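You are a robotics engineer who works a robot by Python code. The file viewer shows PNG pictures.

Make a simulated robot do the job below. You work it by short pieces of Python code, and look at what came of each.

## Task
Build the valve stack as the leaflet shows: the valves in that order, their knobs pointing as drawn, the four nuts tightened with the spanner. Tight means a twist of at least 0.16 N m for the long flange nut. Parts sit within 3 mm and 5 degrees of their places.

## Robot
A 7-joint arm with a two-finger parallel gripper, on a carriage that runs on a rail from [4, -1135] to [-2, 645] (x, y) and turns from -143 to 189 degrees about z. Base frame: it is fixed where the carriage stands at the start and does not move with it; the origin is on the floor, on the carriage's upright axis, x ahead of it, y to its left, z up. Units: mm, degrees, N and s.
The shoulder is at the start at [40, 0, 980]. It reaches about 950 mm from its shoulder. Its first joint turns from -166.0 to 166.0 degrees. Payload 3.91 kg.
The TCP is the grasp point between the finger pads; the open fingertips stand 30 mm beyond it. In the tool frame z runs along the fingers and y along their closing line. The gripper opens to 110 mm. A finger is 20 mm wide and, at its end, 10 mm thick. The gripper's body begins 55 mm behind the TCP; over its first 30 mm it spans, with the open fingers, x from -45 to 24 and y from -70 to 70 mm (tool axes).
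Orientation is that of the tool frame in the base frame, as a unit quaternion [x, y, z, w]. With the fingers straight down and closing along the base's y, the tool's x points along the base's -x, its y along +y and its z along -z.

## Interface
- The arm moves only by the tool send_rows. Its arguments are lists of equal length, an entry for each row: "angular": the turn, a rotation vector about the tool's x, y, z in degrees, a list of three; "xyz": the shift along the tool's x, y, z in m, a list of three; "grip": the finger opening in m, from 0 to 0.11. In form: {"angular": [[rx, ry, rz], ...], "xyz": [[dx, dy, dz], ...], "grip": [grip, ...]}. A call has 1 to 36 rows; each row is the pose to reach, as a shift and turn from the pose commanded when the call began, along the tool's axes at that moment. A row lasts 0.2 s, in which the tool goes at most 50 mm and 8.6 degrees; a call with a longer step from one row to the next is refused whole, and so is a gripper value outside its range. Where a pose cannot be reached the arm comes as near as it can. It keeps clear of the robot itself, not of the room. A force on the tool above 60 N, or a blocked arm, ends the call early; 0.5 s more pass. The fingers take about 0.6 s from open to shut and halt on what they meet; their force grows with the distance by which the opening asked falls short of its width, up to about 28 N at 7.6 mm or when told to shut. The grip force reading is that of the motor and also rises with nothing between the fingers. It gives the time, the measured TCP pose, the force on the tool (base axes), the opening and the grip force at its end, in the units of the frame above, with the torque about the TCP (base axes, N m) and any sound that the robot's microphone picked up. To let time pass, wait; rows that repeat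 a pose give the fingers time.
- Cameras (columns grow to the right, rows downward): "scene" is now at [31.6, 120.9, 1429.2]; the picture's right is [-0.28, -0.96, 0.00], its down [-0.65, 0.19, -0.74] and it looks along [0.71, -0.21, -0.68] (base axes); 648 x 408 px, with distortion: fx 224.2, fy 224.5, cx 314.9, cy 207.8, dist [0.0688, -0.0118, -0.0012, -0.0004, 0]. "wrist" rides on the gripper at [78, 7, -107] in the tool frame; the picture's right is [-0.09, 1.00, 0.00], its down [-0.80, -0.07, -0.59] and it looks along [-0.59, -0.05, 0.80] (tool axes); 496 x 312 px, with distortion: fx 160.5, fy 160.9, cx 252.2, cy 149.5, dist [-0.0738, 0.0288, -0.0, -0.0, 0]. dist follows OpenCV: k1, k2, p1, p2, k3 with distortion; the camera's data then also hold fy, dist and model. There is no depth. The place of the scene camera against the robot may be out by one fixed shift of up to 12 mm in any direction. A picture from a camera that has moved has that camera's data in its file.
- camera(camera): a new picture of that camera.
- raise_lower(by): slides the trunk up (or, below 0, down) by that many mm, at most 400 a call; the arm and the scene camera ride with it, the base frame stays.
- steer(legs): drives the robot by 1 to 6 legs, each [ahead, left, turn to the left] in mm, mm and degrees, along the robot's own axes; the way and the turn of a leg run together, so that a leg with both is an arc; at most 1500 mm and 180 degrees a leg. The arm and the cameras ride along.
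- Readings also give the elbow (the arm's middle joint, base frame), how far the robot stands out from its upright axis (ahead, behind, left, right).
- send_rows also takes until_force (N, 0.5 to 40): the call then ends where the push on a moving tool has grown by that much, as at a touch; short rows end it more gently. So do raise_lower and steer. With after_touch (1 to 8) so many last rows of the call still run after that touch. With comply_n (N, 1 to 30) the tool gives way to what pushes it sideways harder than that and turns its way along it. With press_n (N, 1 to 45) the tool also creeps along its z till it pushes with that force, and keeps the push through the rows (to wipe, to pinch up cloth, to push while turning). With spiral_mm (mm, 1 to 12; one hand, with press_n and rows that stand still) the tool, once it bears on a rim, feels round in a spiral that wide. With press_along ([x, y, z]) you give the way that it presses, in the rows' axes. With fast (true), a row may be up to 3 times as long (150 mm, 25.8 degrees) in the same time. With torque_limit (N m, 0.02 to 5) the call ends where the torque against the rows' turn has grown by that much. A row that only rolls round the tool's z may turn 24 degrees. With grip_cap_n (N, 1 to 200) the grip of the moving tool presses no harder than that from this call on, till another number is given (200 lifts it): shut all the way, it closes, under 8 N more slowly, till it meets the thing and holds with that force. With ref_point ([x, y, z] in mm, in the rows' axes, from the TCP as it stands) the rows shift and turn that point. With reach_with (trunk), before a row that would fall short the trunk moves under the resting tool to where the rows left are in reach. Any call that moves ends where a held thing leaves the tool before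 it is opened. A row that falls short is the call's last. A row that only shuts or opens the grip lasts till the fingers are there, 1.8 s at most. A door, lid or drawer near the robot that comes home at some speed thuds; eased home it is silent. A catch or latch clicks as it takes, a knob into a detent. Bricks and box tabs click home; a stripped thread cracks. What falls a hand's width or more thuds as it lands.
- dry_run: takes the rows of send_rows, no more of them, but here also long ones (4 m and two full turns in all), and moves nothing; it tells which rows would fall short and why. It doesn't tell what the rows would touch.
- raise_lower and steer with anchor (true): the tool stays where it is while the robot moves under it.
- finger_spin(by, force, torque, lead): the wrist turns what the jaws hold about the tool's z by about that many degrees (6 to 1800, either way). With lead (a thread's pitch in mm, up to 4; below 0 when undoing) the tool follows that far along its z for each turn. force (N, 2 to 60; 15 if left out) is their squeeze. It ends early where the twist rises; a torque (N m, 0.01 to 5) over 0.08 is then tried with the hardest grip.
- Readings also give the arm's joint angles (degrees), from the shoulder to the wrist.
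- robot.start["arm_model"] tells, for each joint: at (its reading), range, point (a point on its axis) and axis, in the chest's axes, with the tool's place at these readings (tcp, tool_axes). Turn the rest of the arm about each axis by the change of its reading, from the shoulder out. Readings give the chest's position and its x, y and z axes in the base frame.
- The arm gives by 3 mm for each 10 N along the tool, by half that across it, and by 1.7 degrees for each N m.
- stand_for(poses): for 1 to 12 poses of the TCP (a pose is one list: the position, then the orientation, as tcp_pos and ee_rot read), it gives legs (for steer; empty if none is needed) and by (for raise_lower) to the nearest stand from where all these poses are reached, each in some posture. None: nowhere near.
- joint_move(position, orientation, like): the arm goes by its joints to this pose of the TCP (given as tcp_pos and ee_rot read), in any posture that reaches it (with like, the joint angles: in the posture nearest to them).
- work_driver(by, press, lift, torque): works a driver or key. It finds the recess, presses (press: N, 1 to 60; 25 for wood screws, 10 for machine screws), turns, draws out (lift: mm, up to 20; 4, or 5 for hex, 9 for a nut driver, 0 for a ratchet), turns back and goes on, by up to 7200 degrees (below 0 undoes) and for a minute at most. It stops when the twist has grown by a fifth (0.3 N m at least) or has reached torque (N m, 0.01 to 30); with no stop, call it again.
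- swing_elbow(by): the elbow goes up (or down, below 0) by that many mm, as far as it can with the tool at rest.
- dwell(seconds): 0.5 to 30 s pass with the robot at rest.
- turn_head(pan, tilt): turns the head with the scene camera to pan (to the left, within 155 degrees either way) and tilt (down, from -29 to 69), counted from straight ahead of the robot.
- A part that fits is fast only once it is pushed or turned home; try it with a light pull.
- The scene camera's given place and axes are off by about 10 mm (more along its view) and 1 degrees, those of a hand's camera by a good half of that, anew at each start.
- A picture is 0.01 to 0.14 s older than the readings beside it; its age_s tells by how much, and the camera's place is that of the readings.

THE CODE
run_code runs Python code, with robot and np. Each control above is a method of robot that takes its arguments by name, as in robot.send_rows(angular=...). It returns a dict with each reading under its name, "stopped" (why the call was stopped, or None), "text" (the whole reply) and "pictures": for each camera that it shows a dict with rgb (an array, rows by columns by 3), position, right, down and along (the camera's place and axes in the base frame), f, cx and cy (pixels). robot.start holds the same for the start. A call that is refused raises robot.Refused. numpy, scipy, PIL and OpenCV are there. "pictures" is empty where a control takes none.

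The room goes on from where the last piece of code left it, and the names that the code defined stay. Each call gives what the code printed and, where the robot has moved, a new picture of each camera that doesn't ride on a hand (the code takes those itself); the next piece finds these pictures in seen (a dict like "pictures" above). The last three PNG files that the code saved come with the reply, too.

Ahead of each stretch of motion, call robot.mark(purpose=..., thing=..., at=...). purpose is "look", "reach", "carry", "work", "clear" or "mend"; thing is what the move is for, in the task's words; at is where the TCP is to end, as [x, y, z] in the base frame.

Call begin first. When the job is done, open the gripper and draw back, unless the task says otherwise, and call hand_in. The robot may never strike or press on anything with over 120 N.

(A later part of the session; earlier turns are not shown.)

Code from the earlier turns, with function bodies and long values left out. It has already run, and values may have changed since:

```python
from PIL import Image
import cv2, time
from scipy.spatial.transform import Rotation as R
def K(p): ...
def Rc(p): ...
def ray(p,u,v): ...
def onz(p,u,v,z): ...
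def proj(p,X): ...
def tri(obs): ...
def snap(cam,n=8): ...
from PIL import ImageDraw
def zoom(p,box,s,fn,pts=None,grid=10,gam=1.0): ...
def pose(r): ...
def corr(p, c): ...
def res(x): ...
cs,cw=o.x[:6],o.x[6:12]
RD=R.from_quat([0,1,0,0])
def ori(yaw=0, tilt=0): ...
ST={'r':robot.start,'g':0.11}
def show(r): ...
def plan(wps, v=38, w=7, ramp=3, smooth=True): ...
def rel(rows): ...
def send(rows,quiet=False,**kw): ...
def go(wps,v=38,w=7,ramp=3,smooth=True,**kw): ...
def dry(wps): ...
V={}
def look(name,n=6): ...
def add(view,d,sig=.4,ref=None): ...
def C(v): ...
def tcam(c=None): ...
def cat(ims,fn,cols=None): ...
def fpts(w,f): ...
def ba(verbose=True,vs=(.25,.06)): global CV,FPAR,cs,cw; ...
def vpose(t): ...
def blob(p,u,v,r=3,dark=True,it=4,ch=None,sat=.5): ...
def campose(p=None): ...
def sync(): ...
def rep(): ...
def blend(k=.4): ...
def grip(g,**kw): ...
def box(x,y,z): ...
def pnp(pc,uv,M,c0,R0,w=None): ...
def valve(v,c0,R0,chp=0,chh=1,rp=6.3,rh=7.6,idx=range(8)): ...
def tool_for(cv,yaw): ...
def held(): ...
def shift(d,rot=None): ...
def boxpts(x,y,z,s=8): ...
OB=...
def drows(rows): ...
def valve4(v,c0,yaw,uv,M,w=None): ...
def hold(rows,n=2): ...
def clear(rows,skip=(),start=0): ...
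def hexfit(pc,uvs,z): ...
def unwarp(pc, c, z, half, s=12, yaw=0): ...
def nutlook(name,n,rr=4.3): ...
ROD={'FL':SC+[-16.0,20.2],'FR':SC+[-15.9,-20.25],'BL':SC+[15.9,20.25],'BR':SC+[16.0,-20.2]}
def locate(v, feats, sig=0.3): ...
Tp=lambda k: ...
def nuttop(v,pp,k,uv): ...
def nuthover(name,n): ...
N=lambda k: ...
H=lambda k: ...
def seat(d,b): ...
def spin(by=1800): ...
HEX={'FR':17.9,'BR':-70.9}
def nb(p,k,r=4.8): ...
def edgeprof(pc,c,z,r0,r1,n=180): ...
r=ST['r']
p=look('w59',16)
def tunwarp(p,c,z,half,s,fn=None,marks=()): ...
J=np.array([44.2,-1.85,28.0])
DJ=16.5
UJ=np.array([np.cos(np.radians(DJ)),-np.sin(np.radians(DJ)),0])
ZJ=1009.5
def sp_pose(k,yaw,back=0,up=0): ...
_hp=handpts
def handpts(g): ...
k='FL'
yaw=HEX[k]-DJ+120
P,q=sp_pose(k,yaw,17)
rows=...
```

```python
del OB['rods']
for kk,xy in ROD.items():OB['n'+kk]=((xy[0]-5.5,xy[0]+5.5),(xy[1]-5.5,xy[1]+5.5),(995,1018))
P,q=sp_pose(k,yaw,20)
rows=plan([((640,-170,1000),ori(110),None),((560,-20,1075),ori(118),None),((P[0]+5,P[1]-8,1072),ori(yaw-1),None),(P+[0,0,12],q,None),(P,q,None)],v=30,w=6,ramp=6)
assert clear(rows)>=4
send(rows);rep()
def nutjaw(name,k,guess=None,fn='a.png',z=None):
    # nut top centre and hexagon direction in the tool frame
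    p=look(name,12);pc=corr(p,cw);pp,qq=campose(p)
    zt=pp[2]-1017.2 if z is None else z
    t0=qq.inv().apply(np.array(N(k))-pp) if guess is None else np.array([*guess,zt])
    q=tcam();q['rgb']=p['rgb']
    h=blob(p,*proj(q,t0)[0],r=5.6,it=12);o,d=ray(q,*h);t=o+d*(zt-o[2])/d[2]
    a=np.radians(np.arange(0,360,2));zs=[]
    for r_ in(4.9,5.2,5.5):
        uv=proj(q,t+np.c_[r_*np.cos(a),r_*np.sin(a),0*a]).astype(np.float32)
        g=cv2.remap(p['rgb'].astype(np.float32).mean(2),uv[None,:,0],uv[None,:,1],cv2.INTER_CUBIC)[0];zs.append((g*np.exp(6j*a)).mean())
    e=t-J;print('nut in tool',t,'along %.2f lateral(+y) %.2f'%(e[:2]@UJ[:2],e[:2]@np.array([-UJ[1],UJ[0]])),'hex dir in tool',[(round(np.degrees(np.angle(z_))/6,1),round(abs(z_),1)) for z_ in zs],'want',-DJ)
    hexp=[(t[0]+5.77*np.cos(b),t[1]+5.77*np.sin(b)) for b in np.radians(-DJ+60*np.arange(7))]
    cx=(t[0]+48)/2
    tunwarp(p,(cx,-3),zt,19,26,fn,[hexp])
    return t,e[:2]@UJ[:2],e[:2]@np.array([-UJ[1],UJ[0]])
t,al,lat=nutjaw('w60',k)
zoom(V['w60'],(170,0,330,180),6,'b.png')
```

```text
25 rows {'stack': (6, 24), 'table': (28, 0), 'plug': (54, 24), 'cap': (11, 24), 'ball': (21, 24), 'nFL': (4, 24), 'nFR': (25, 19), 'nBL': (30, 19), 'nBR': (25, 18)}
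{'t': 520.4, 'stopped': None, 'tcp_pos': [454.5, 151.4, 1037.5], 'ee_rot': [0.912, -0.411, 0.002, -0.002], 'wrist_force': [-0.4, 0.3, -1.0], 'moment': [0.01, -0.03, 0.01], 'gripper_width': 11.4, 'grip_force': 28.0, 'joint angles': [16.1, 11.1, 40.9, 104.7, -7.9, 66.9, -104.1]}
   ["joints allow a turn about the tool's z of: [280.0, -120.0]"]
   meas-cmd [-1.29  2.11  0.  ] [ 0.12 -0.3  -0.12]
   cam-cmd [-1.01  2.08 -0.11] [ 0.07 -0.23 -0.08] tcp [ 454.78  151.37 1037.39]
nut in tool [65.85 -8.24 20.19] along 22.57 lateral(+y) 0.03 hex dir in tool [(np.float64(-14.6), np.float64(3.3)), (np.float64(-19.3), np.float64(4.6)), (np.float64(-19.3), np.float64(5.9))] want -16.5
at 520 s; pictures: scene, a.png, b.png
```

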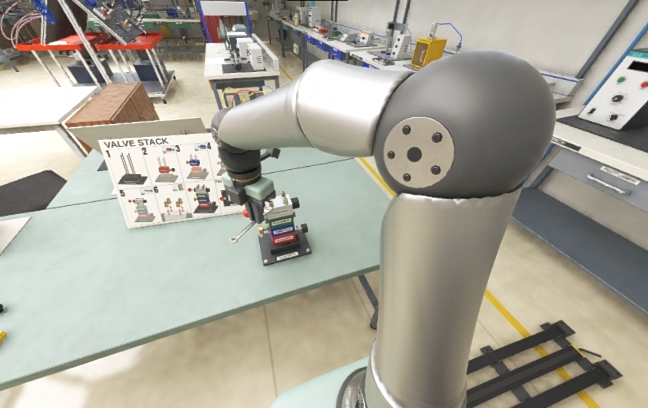

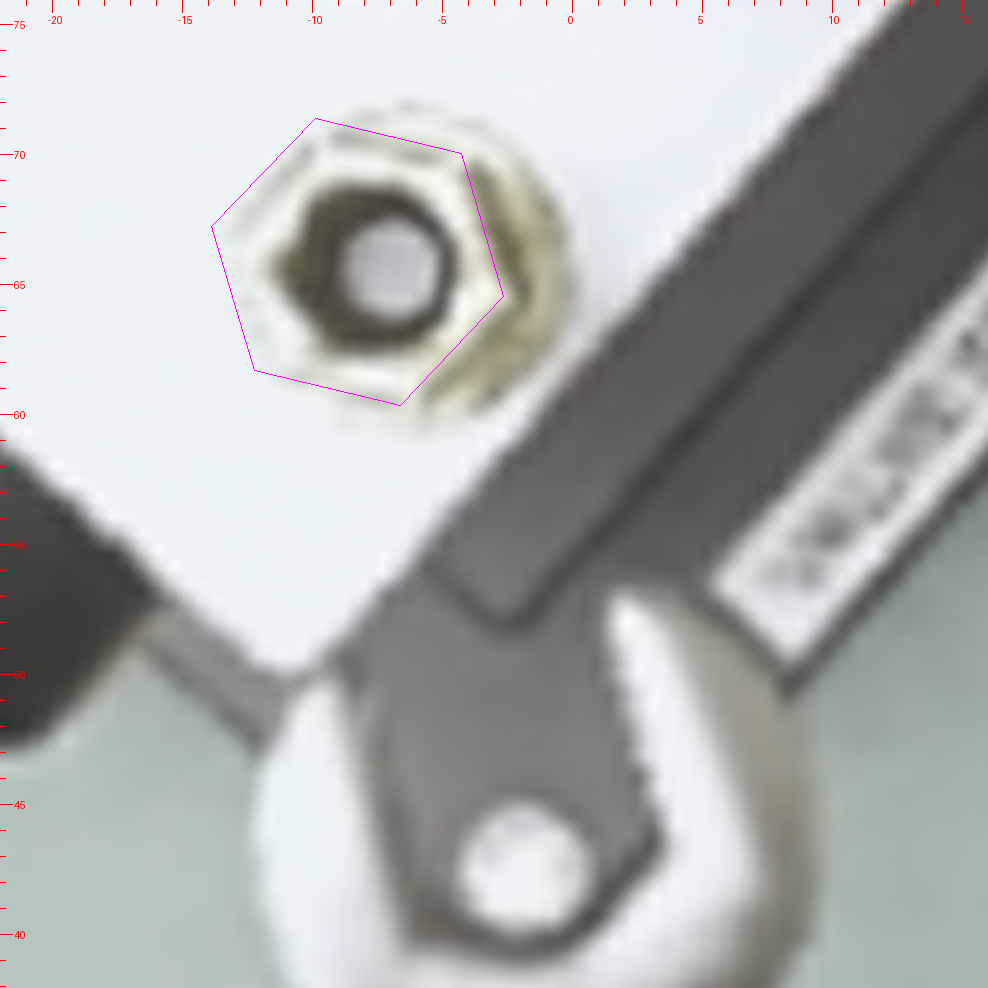

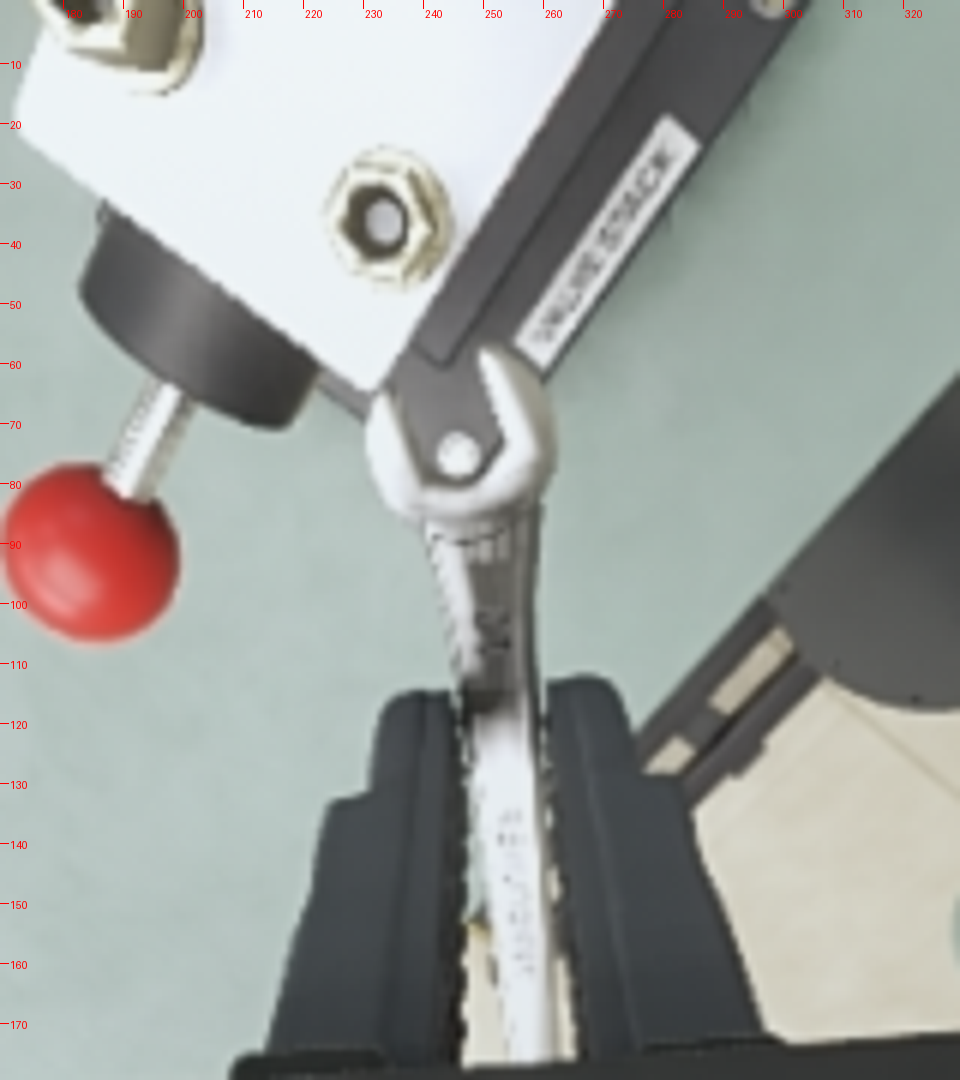

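```python
def nutjaw(name,k,guess=None,fn='a.png'):
    p=look(name,12);pp,qq=campose(p)
    zt=np.clip(pp[2]-1017.2,19.3,21.3)
    t=qq.inv().apply(np.array(N(k))-pp) if guess is None else np.array([*guess,zt])
    t[2]=zt;q=tcam();q['rgb']=p['rgb']
    h=blob(p,*proj(q,t)[0],r=5.6,it=12);o,d=ray(q,*h);t=o+d*(zt-o[2])/d[2]
    for i in range(5):
        a,rr=edgeprof(q,t,zt,2.4,4.2);z=(rr*np.exp(1j*a)).mean()*2;t=t+[z.real,z.imag,0]
    e=t-J;al,lat=e[:2]@UJ[:2],e[:2]@np.array([-UJ[1],UJ[0]])
    print('nut in tool',t,'bore r %.2f along %.2f lateral(+y) %.2f'%(rr.mean(),al,lat))
    hexp=[(t[0]+5.77*np.cos(b),t[1]+5.77*np.sin(b)) for b in np.radians(-DJ+60*np.arange(7))]
    cir=[(t[0]+3.2*np.cos(b),t[1]+3.2*np.sin(b)) for b in np.radians(np.arange(0,361,15))]
    tunwarp(p,((t[0]+46)/2,-3),zt,19,26,fn,[hexp,cir])
    return t,al,lat
LJ=np.array([-UJ[1],UJ[0],0])
def jmove(al,lat=0,up=0): return shift(ST['R'].apply(al*UJ+lat*LJ)+[0,0,up])
robot.mark(purpose='work',thing='front left nut',at=sp_pose(k,yaw)[0].tolist())
go([jmove(10,.3)],v=3,ramp=1);rep()
t,al,lat=nutjaw('w61',k,(t-10*UJ)[:2])
```

```text
{'t': 521.6, 'stopped': None, 'tcp_pos': [463.2, 143.7, 1036.5], 'ee_rot': [0.912, -0.411, 0.002, -0.002], 'wrist_force': [0.1, 0.1, -0.5], 'moment': [-0.01, 0.03, -0.02], 'gripper_width': 11.4, 'grip_force': 28.7, 'joint angles': [16.3, 12.1, 40.4, 103.7, -8.5, 67.0, -104.7]}
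   ["joints allow a turn about the tool's z of: [280.0, -120.0]"]
   meas-cmd [-0.92 -0.05 -1.  ] [ 0.12 -0.3  -0.12]
   cam-cmd [-1.17  1.67 -2.12] [-0.   -0.26 -0.19] tcp [ 462.95  145.42 1035.38]
nut in tool [55.61 -5.19 19.3 ] bore r 3.41 along 11.89 lateral(+y) 0.04
at 522 s; pictures: scene, a.png
```

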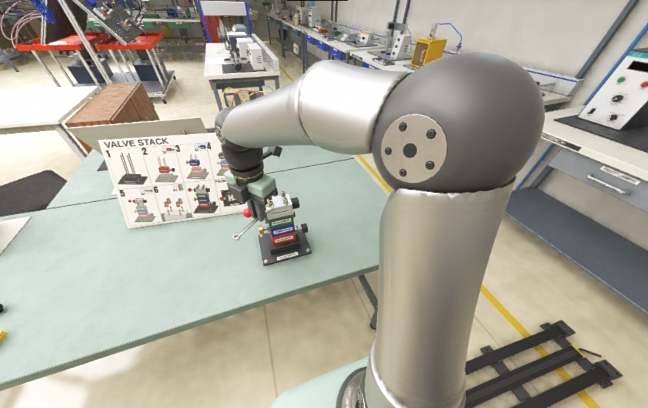

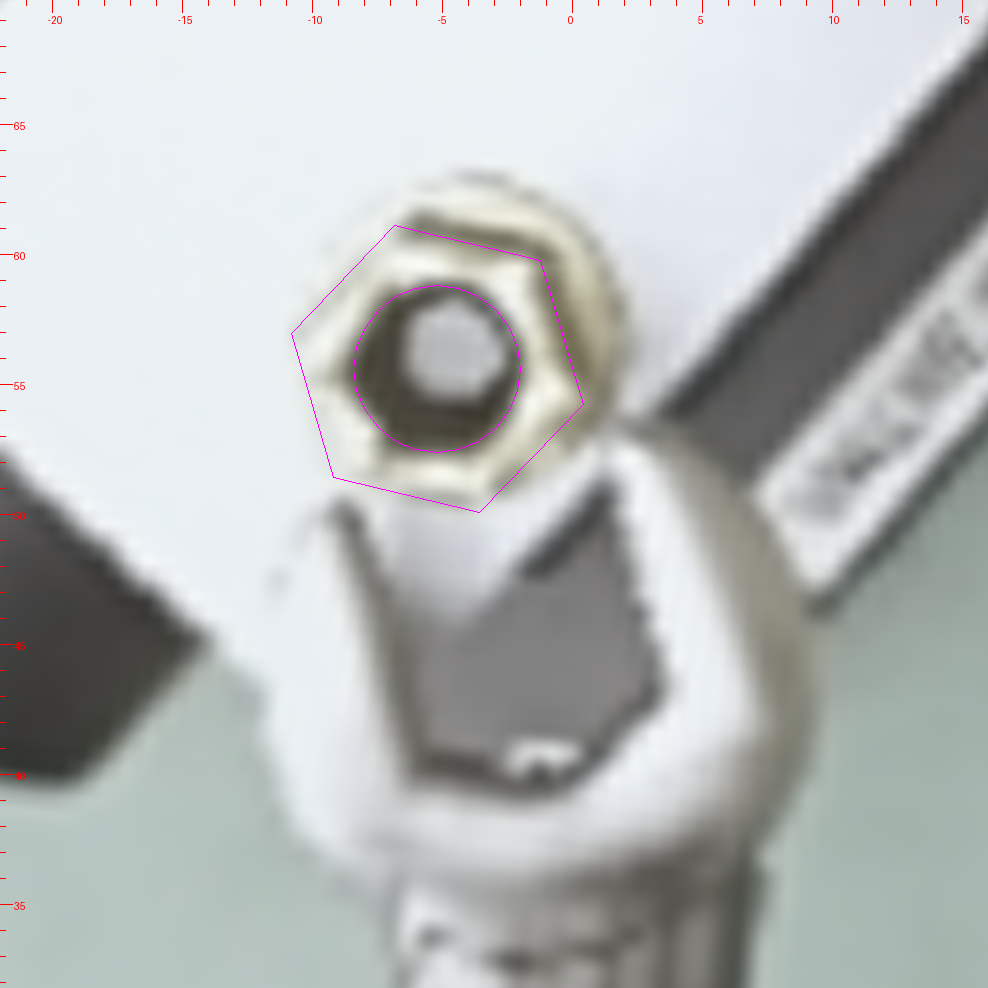

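```python
go([jmove(al-.2,lat)],v=2,ramp=1,until_force=6);rep()
t,al,lat=nutjaw('w62',k,(J[:2]+t[:2])/2 if ST['r']['stopped'] else J[:2])
```

```text
{'t': 523.2, 'stopped': None, 'tcp_pos': [472.1, 139.7, 1036.5], 'ee_rot': [0.912, -0.41, 0.002, -0.002], 'wrist_force': [0.7, 1.7, 0.3], 'moment': [-0.03, -0.01, 0.06], 'gripper_width': 11.3, 'grip_force': 27.6, 'joint angles': [16.6, 13.2, 40.0, 102.4, -9.1, 67.4, -105.5]}
   ["joints allow a turn about the tool's z of: [280.0, -110.0]"]
   meas-cmd [-1.93  2.16 -1.  ] [ 0.12 -0.3  -0.01]
   cam-cmd [-1.35  2.01 -1.67] [ 0.12 -0.25 -0.07] tcp [ 472.68  139.55 1035.83]
nut in tool [44.92 -2.2  19.3 ] bore r 3.43 along 0.78 lateral(+y) -0.13
at 523 s; pictures: scene, a.png
```

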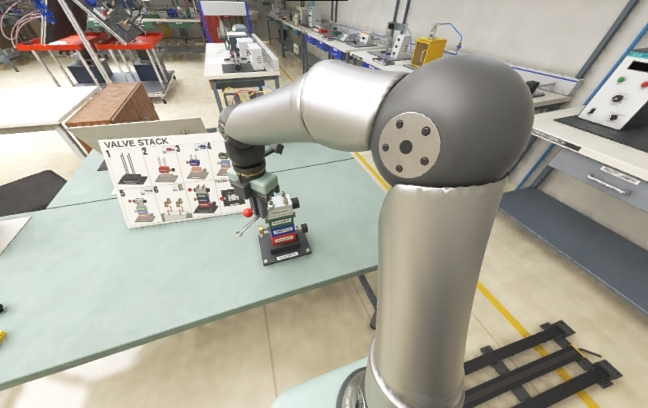

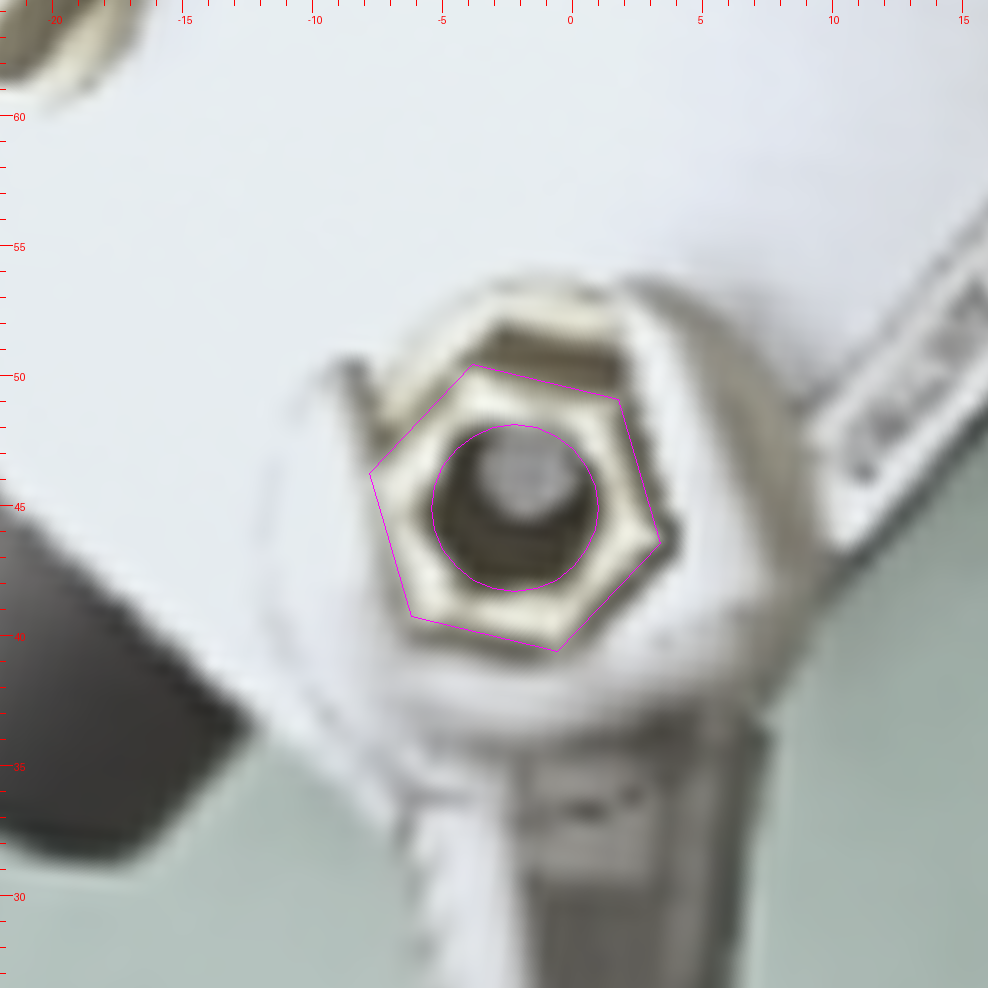

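```python
LOG=[]
def twist(r,ref):
    p,q=pose(r);F=np.array(r.get('mean force',r['wrist_force']),float);M=np.array(r['moment'],float)
    T=M[2]+np.cross(-q.apply(ref)/1000,F)[2]
    yaw=(q*RD.inv()).as_euler('xyz',degrees=True)[2]
    print('t %.1f yaw %.2f  twist %.3f  (Mz %.2f F %s) width %.1f'%(r['t'],yaw,T,M[2],F,r['gripper_width']),r['stopped'],r.get('sound',''))
    LOG.append((yaw,T));return T
def turn(deg,ref,rate=.5,lim=None,nh=2):
    n=max(1,int(np.ceil(abs(deg)/rate)));a=list(np.linspace(deg/n,deg,n))+[deg]*nh
    kw={} if lim is None else dict(torque_limit=lim)
    r=robot.send_rows(angular=[[0,0,float(x)] for x in a],xyz=[[0,0,0]]*len(a),grip=[0.0]*len(a),ref_point=[float(x) for x in ref],**kw);ST['r']=r
    ex=[l for l in r['text'].split('\n') if not any(l.startswith(k) for k in ('t:','tcp_pos','ee_rot','wrist_force','moment','gripper_width','grip_force','joint','elbow','trunk travel','robot x','stands out','chest','head pan','mean force'))]
    if ex:print(ex)
    p1,q1=campose();p2,q2=pose(r);ST['p']=(p1+p2)/2;ST['R']=q1
    return twist(r,ref)
ref=np.array([t[0],t[1],28.0])
twist(ST['r'],ref)
T=turn(5,ref,.5,.12)
t,al,lat=nutjaw('w63',k,t[:2])
```

```text
t 523.2 yaw 131.59  twist -0.016  (Mz 0.06 F [0.7 1.7 0.3]) width 11.3 None 
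t 525.7 yaw 126.66  twist 0.109  (Mz 0.01 F [-0.88 -2.37 -3.03]) width 11.3 None 
nut in tool [44.33 -2.16 19.3 ] bore r 3.44 along 0.21 lateral(+y) -0.26
at 526 s; pictures: scene, a.png
```

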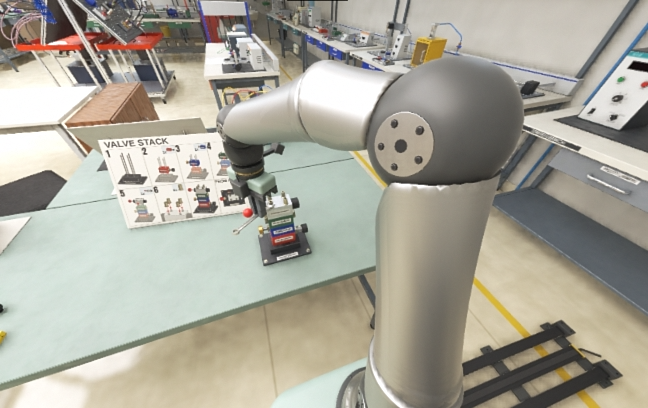

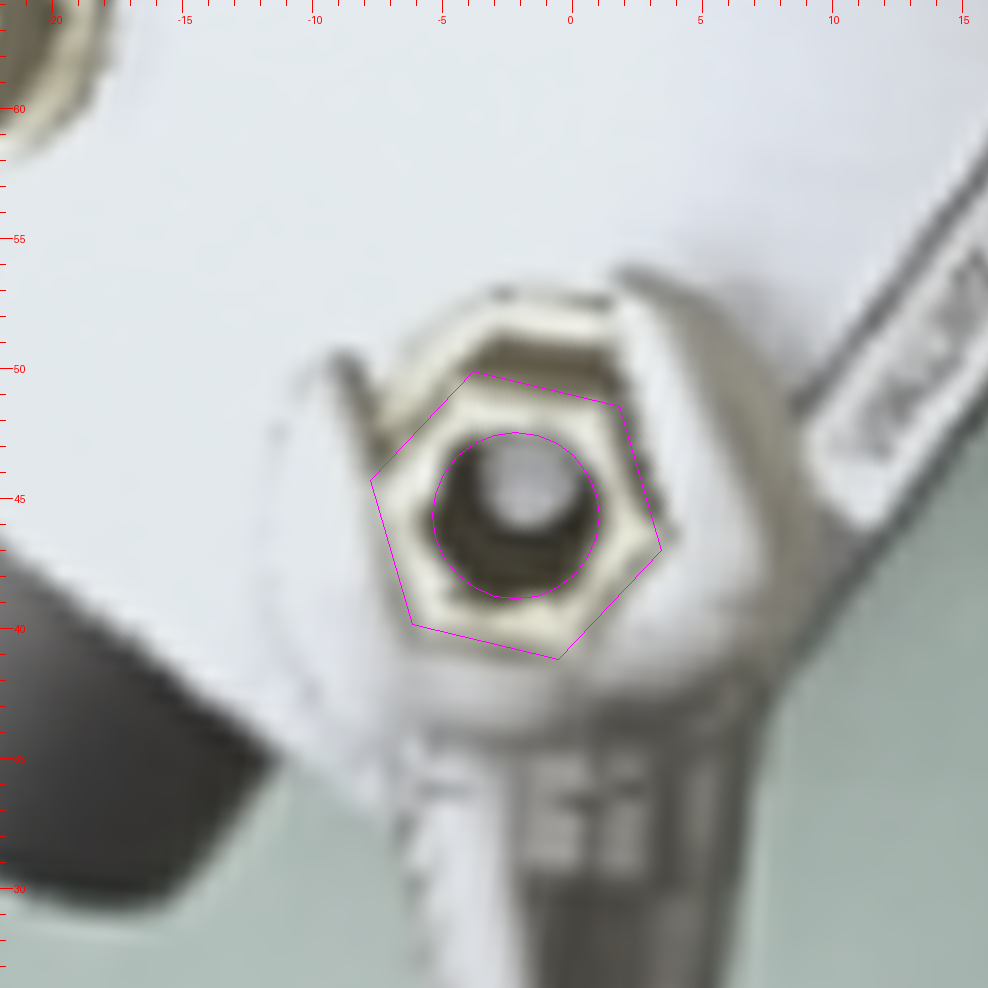

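```python
print(ST['r']['moment'])
T=turn(5,ref,.5,.12)
print(ST['r']['moment'])
t,al,lat=nutjaw('w64',k,t[:2])
```

```text
[-0.02, 0.11, 0.01]
t 528.6 yaw 121.69  twist 0.136  (Mz 0.07 F [-2.46  0.97 -1.95]) width 11.3 None 
[0.0, 0.16, 0.07]
nut in tool [44.31 -2.46 19.3 ] bore r 3.42 along 0.28 lateral(+y) -0.55
at 529 s; pictures: scene, a.png
```

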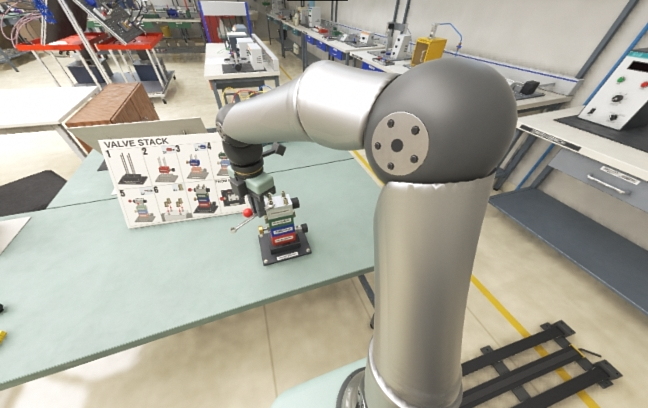

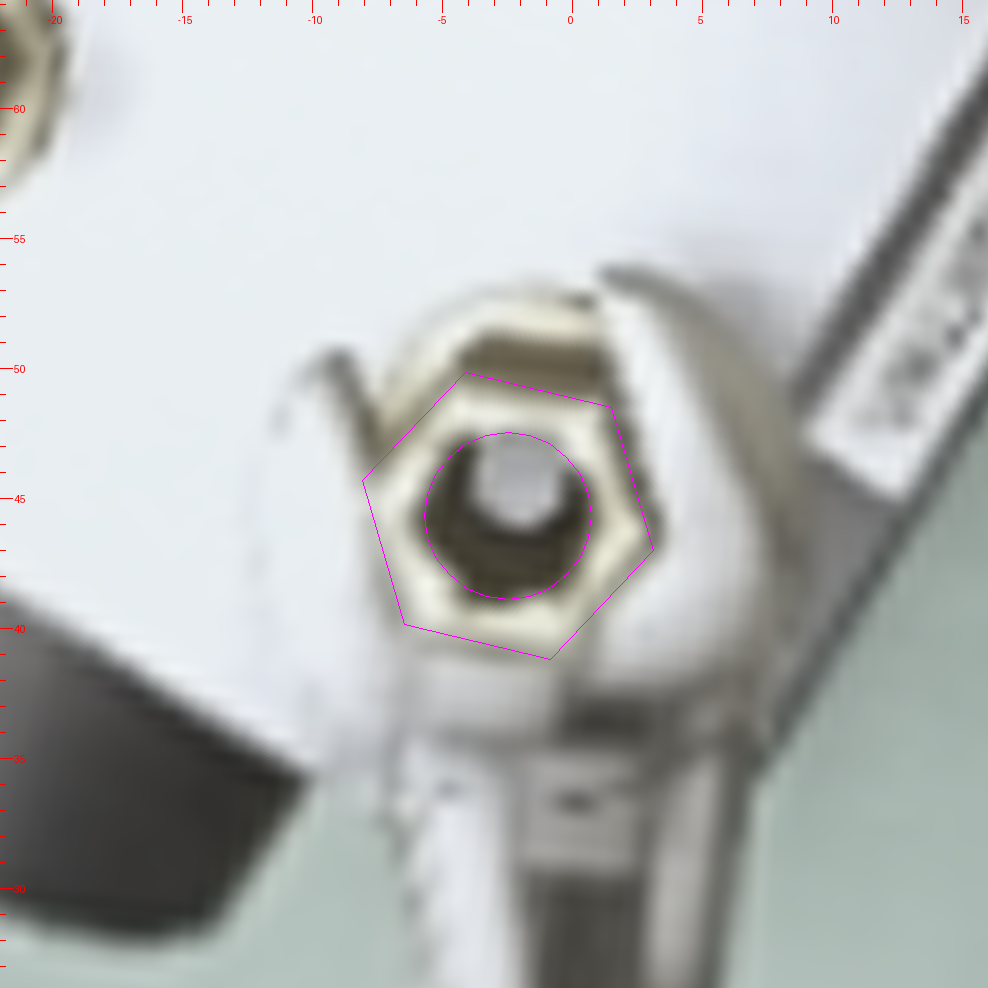

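```python
T=turn(10,ref,1,.15)
print(ST['r']['moment'])
t,al,lat=nutjaw('w65',k,t[:2])
```

```text
t 531.9 yaw 111.76  twist 0.163  (Mz 0.04 F [-2.96 -0.14 -1.17]) width 11.4 None 
[-0.01, 0.0, 0.04]
nut in tool [44.25 -2.82 19.53] bore r 3.44 along 0.32 lateral(+y) -0.92
at 532 s; pictures: scene, a.png
```

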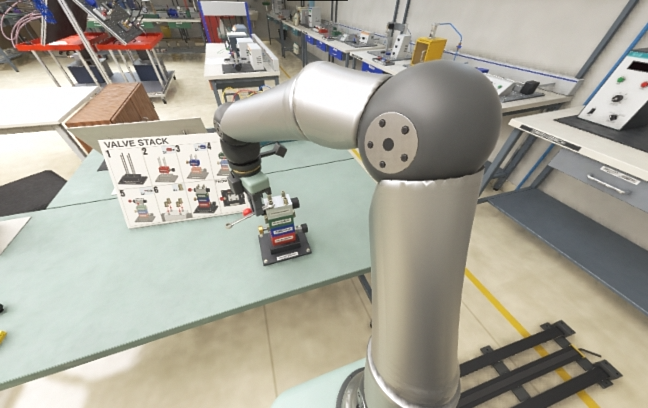

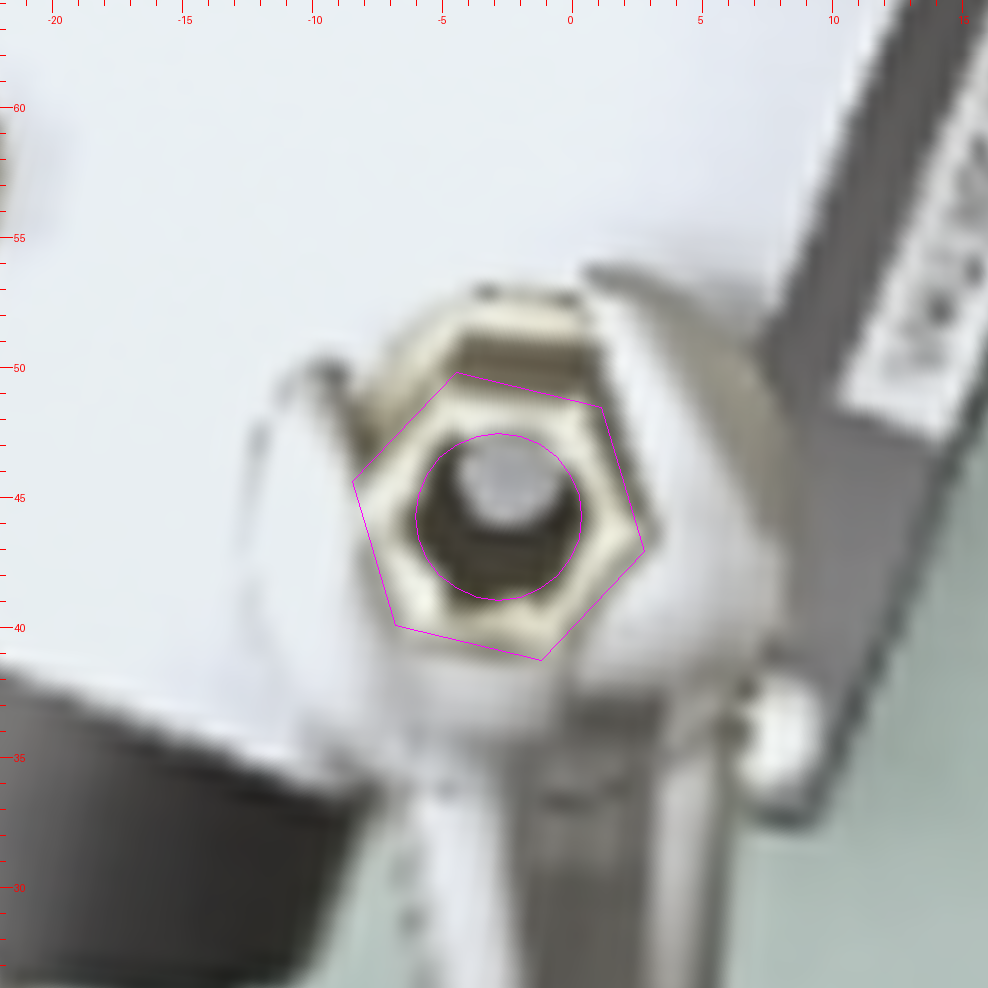

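```python
ref=np.array([t[0],t[1],28.0])
T=turn(16,ref,1.4,.15)
print(ST['r']['moment'])
t,al,lat=nutjaw('w66',k,t[:2])
```

```text
['stopped in row 11: the torque grew by the amount asked; the commanded pose is now the measured one']
t 535.6 yaw 98.19  twist -0.028  (Mz 0.00 F [ 0.6  0.2 -0.3]) width 11.4 stopped in row 11: the torque grew by the amount asked; the commanded pose is now the measured one 
[-0.03, 0.0, 0.0]
nut in tool [44.34 -2.96 19.3 ] bore r 3.45 along 0.45 lateral(+y) -1.03
at 536 s; pictures: scene, a.png
```

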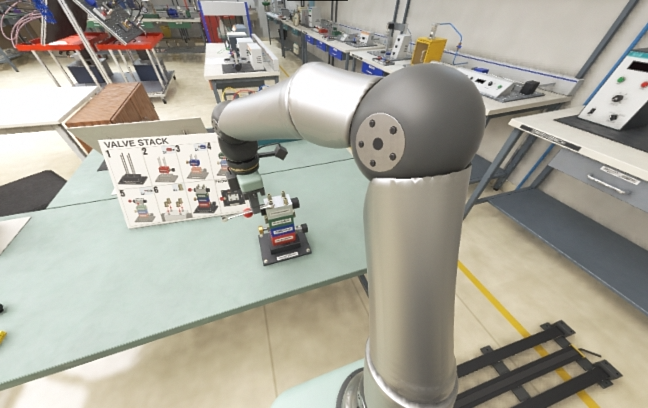

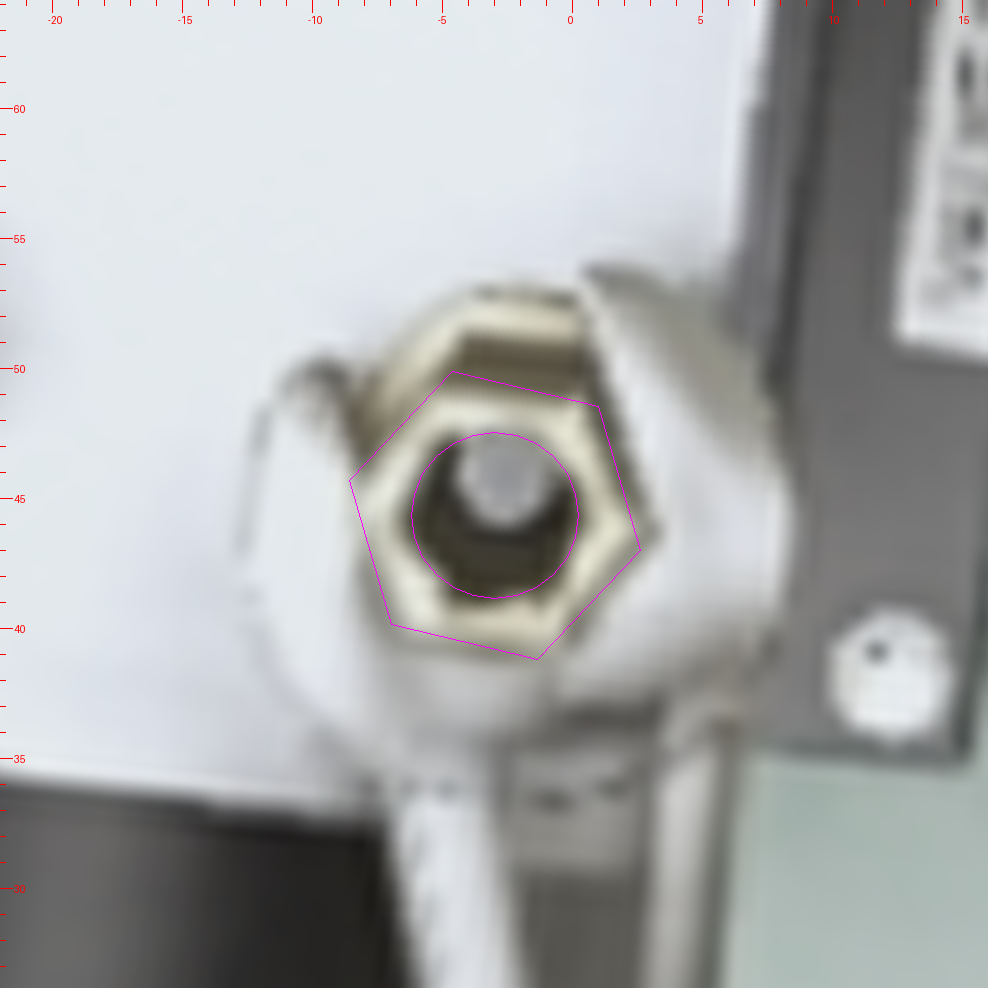

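```python
T=turn(2.5,ref,.5,None,nh=3)
print(ST['r']['moment'],ST['r']['wrist_force'])
```

```text
t 537.3 yaw 96.00  twist 0.434  (Mz 0.43 F [-0.19  0.54 -0.43]) width 11.5 None 
[0.0, -0.05, 0.43] [-0.6, 0.1, 0.1]
at 537 s; pictures: scene
```

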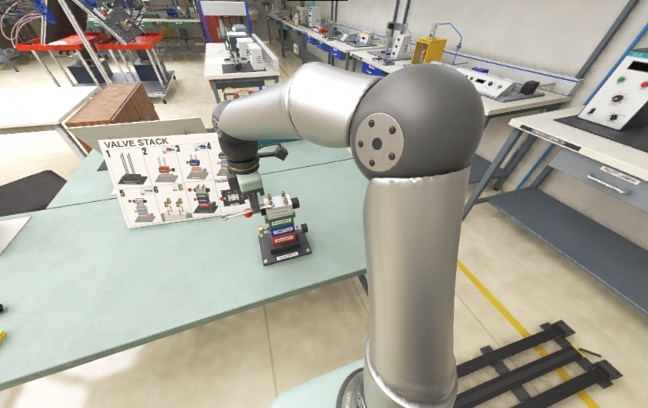

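```python
TW={'FL':T}
robot.mark(purpose='clear',thing='front left nut',at=sp_pose(k,100,16)[0].tolist())
def off(back=3.5):
    # ease back within the jaw's play and slide off along the jaw, in one move
    pv=ST['p']+ST['R'].apply(ref);q=R.from_euler('z',back,degrees=True)*ST['R'];p1=pv-q.apply(ref)
    return [(p1,q,None),(p1-q.apply(16*UJ),q,None)]
DJ=17.6;UJ=np.array([np.cos(np.radians(DJ)),-np.sin(np.radians(DJ)),0]);LJ=np.array([-UJ[1],UJ[0],0])
go(off(),v=4,w=1.8,ramp=1,smooth=False,until_force=8);rep()
t,al,lat=nutjaw('w67',k,(t+16*UJ)[:2],'b.png')
tunwarp(V['w67'],(45,0),26,15,28,'a.png');
```

```text
{'t': 539.1, 'stopped': None, 'tcp_pos': [486.1, 164.3, 1036.8], 'ee_rot': [0.76, -0.65, 0.002, 0.001], 'wrist_force': [-0.5, 0.0, 0.2], 'moment': [-0.03, -0.02, 0.0], 'gripper_width': 11.4, 'grip_force': 28.3, 'joint angles': [8.3, 16.3, 34.7, 98.0, -10.1, 68.9, -69.9]}
   ["joints allow a turn about the tool's z of: [250.0, -150.0]"]
   meas-cmd [ 0.1  -0.14 -0.03] [-0.58 -0.19 -0.52]
   cam-cmd [ 0.69  0.71 -0.6 ] [-0.61 -0.17 -0.62] tcp [ 486.7   165.15 1036.23]
nut in tool [59.42 -7.5  19.3 ] bore r 3.40 along 16.22 lateral(+y) -0.78
at 539 s; pictures: scene, b.png, a.png
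```

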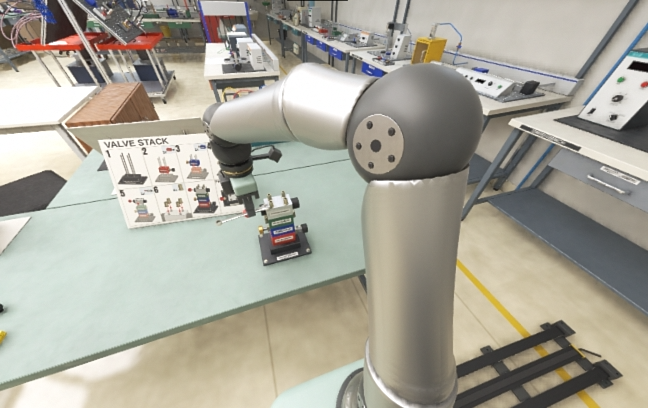

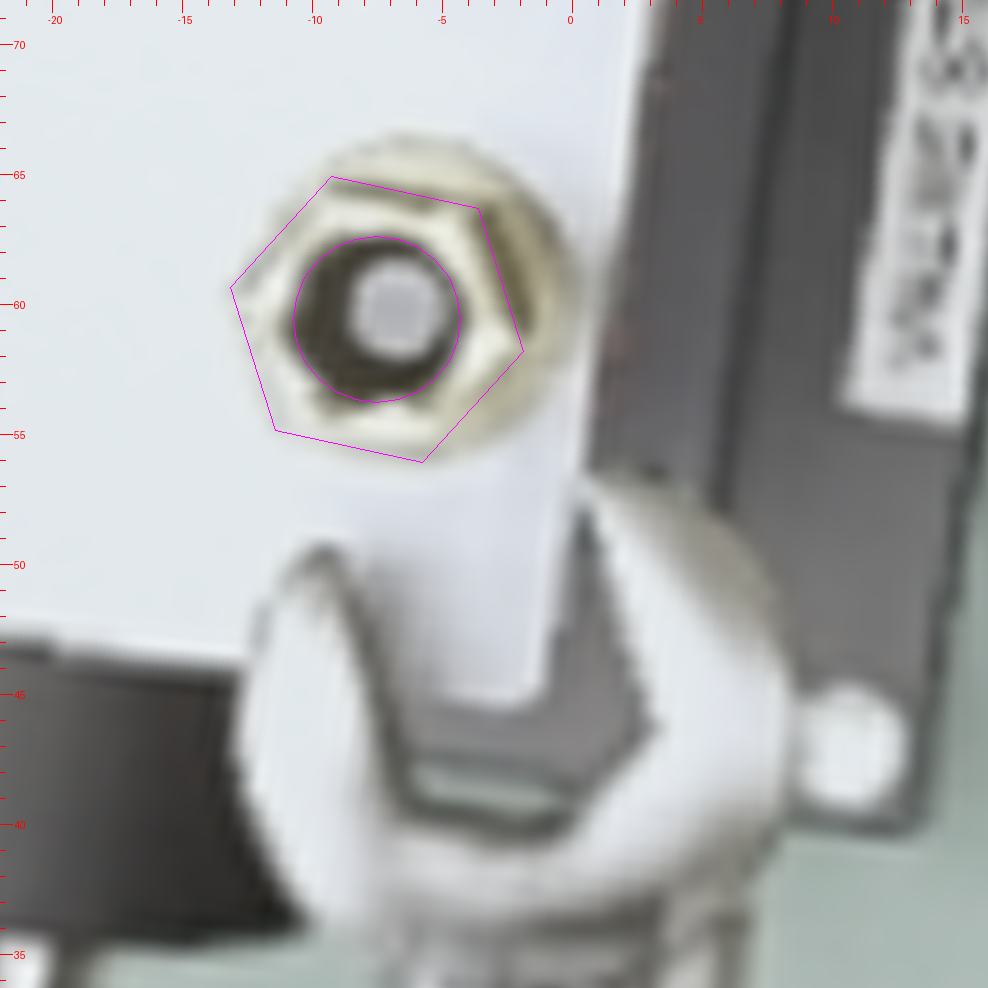

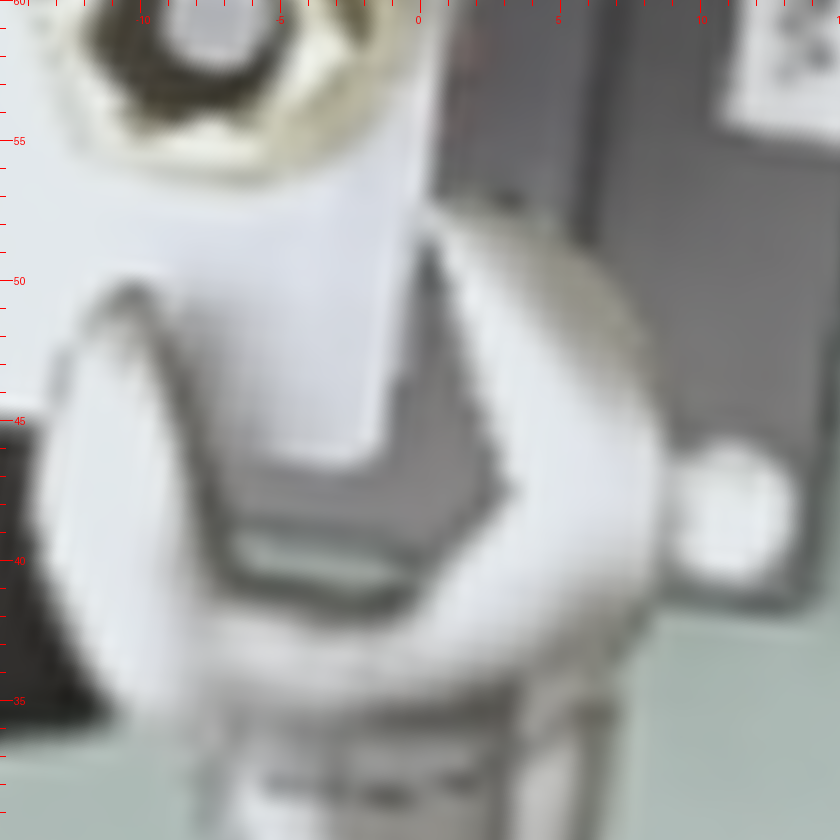

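```python
J=np.array([44.3,-2.65,28.0]);ZJ=1010
def tonut(k_,yaw_,name,via=None):
    global k,yaw
    k,yaw=k_,yaw_
    P,q=sp_pose(k,yaw,20);y0=(ST['R']*RD.inv()).as_euler('xyz',degrees=True)[2]
    robot.mark(purpose='carry',thing='spanner',at=P.tolist())
    p0=ST['p'];mid=(p0+P)/2 if via is None else np.array([*via,0.]);mid[2]=1068
    rows=plan([(p0+[0,0,21],ori(y0+.05*(yaw-y0)),None),(mid,ori((y0+yaw)/2),None),(P+[0,0,21],ori(yaw+.02*(y0-yaw)),None),(P,q,None)],v=18,w=6.5,ramp=3)
    m=clear(rows,start=1);assert m>=3
    send(rows);rep()
    return nutjaw(name,k)
blend(.6)
t,al,lat=tonut('BR',HEX['BR']+120-DJ,'w68')
```

```text
15 rows {'stack': (7, 14), 'plug': (54, 14), 'cap': (11, 14), 'ball': (29, 1), 'nFL': (4, 1), 'nFR': (25, 7), 'nBL': (8, 14), 'nBR': (4, 13)}
{'t': 542.6, 'stopped': None, 'tcp_pos': [585.0, 107.4, 1037.1], 'ee_rot': [-0.272, 0.962, 0.0, 0.0], 'wrist_force': [-1.1, 0.2, -1.0], 'moment': [0.0, -0.03, -0.02], 'gripper_width': 11.4, 'grip_force': 28.6, 'joint angles': [2.4, 26.8, 19.5, 80.2, -9.1, 74.6, -14.0]}
   ["joints allow a turn about the tool's z of: [200.0, -190.0]"]
   meas-cmd [ 0.02  0.38 -0.9 ] [0.   0.   0.08]
   cam-cmd [ 0.64 -0.12 -0.42] [-0.09  0.06  0.06] tcp [ 585.62  106.9  1037.58]
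nut in tool [63.06 -7.47 20.38] bore r 3.36 along 19.34 lateral(+y) 1.08
at 543 s; pictures: scene, a.png
```

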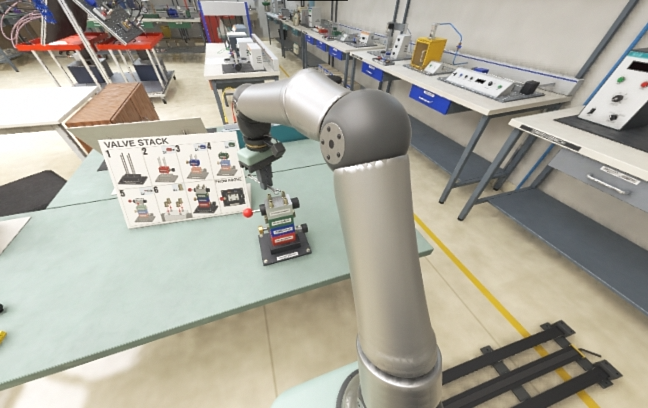

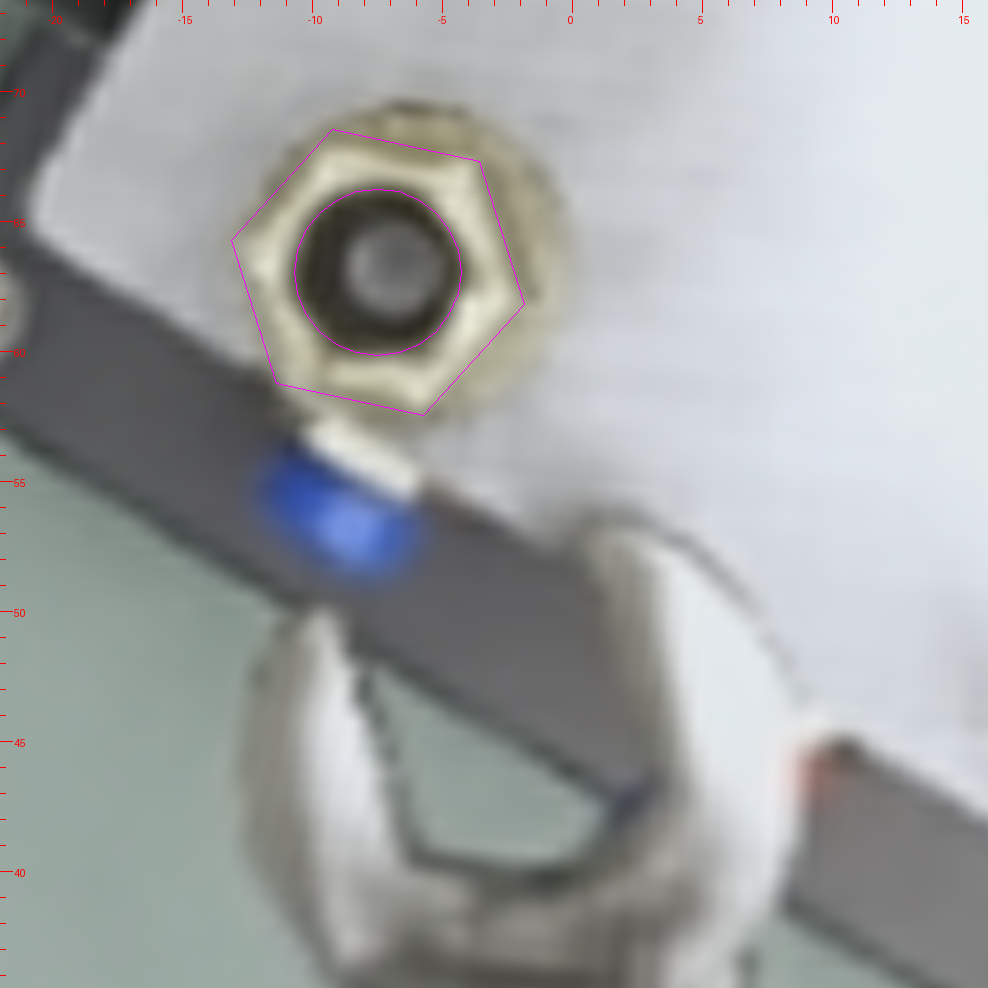

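```python
def slide_on(n1,n2,thing):
    global t,al,lat
    robot.mark(purpose='work',thing=thing,at=sp_pose(k,yaw)[0].tolist())
    a1=al-12;go([jmove(a1,lat*.85)],v=3,ramp=1,quiet=True)
    t,al,lat=nutjaw(n1,k,(t-a1*UJ-lat*LJ)[:2],'b.png')
    if abs(lat)>.7: print('off line');return False
    go([jmove(1.2,lat*.8),jmove(al-.4,lat*.8)],v=2,ramp=1,smooth=False,until_force=6);rep()
    t,al,lat=nutjaw(n2,k,(J[:2]+t[:2])/2 if ST['r']['stopped'] else J[:2])
    return al<1.8
print(slide_on('w69','w70','back right nut'))
```

```text
nut in tool [56.97 -7.09 20.43] bore r 3.36 along 13.42 lateral(+y) -0.40
{'t': 545.5, 'stopped': None, 'tcp_pos': [572.0, 92.0, 1036.9], 'ee_rot': [-0.274, 0.962, -0.001, 0.001], 'wrist_force': [4.8, 1.0, -1.8], 'moment': [0.0, -0.15, 0.13], 'gripper_width': 11.3, 'grip_force': 27.7, 'joint angles': [4.2, 24.0, 19.5, 84.5, -8.3, 72.7, -15.7]}
   ["joints allow a turn about the tool's z of: [200.0, -190.0]"]
   meas-cmd [ 0.8  -0.03 -1.1 ] [-0.08 -0.14  0.3 ]
   cam-cmd [ 1.23  1.   -1.55] [ 0.05 -0.26  0.2 ] tcp [ 572.43   93.03 1036.45]
nut in tool [44.45 -2.89 19.3 ] bore r 3.38 along 0.22 lateral(+y) -0.18
True
at 545 s; pictures: scene, b.png, a.png
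```

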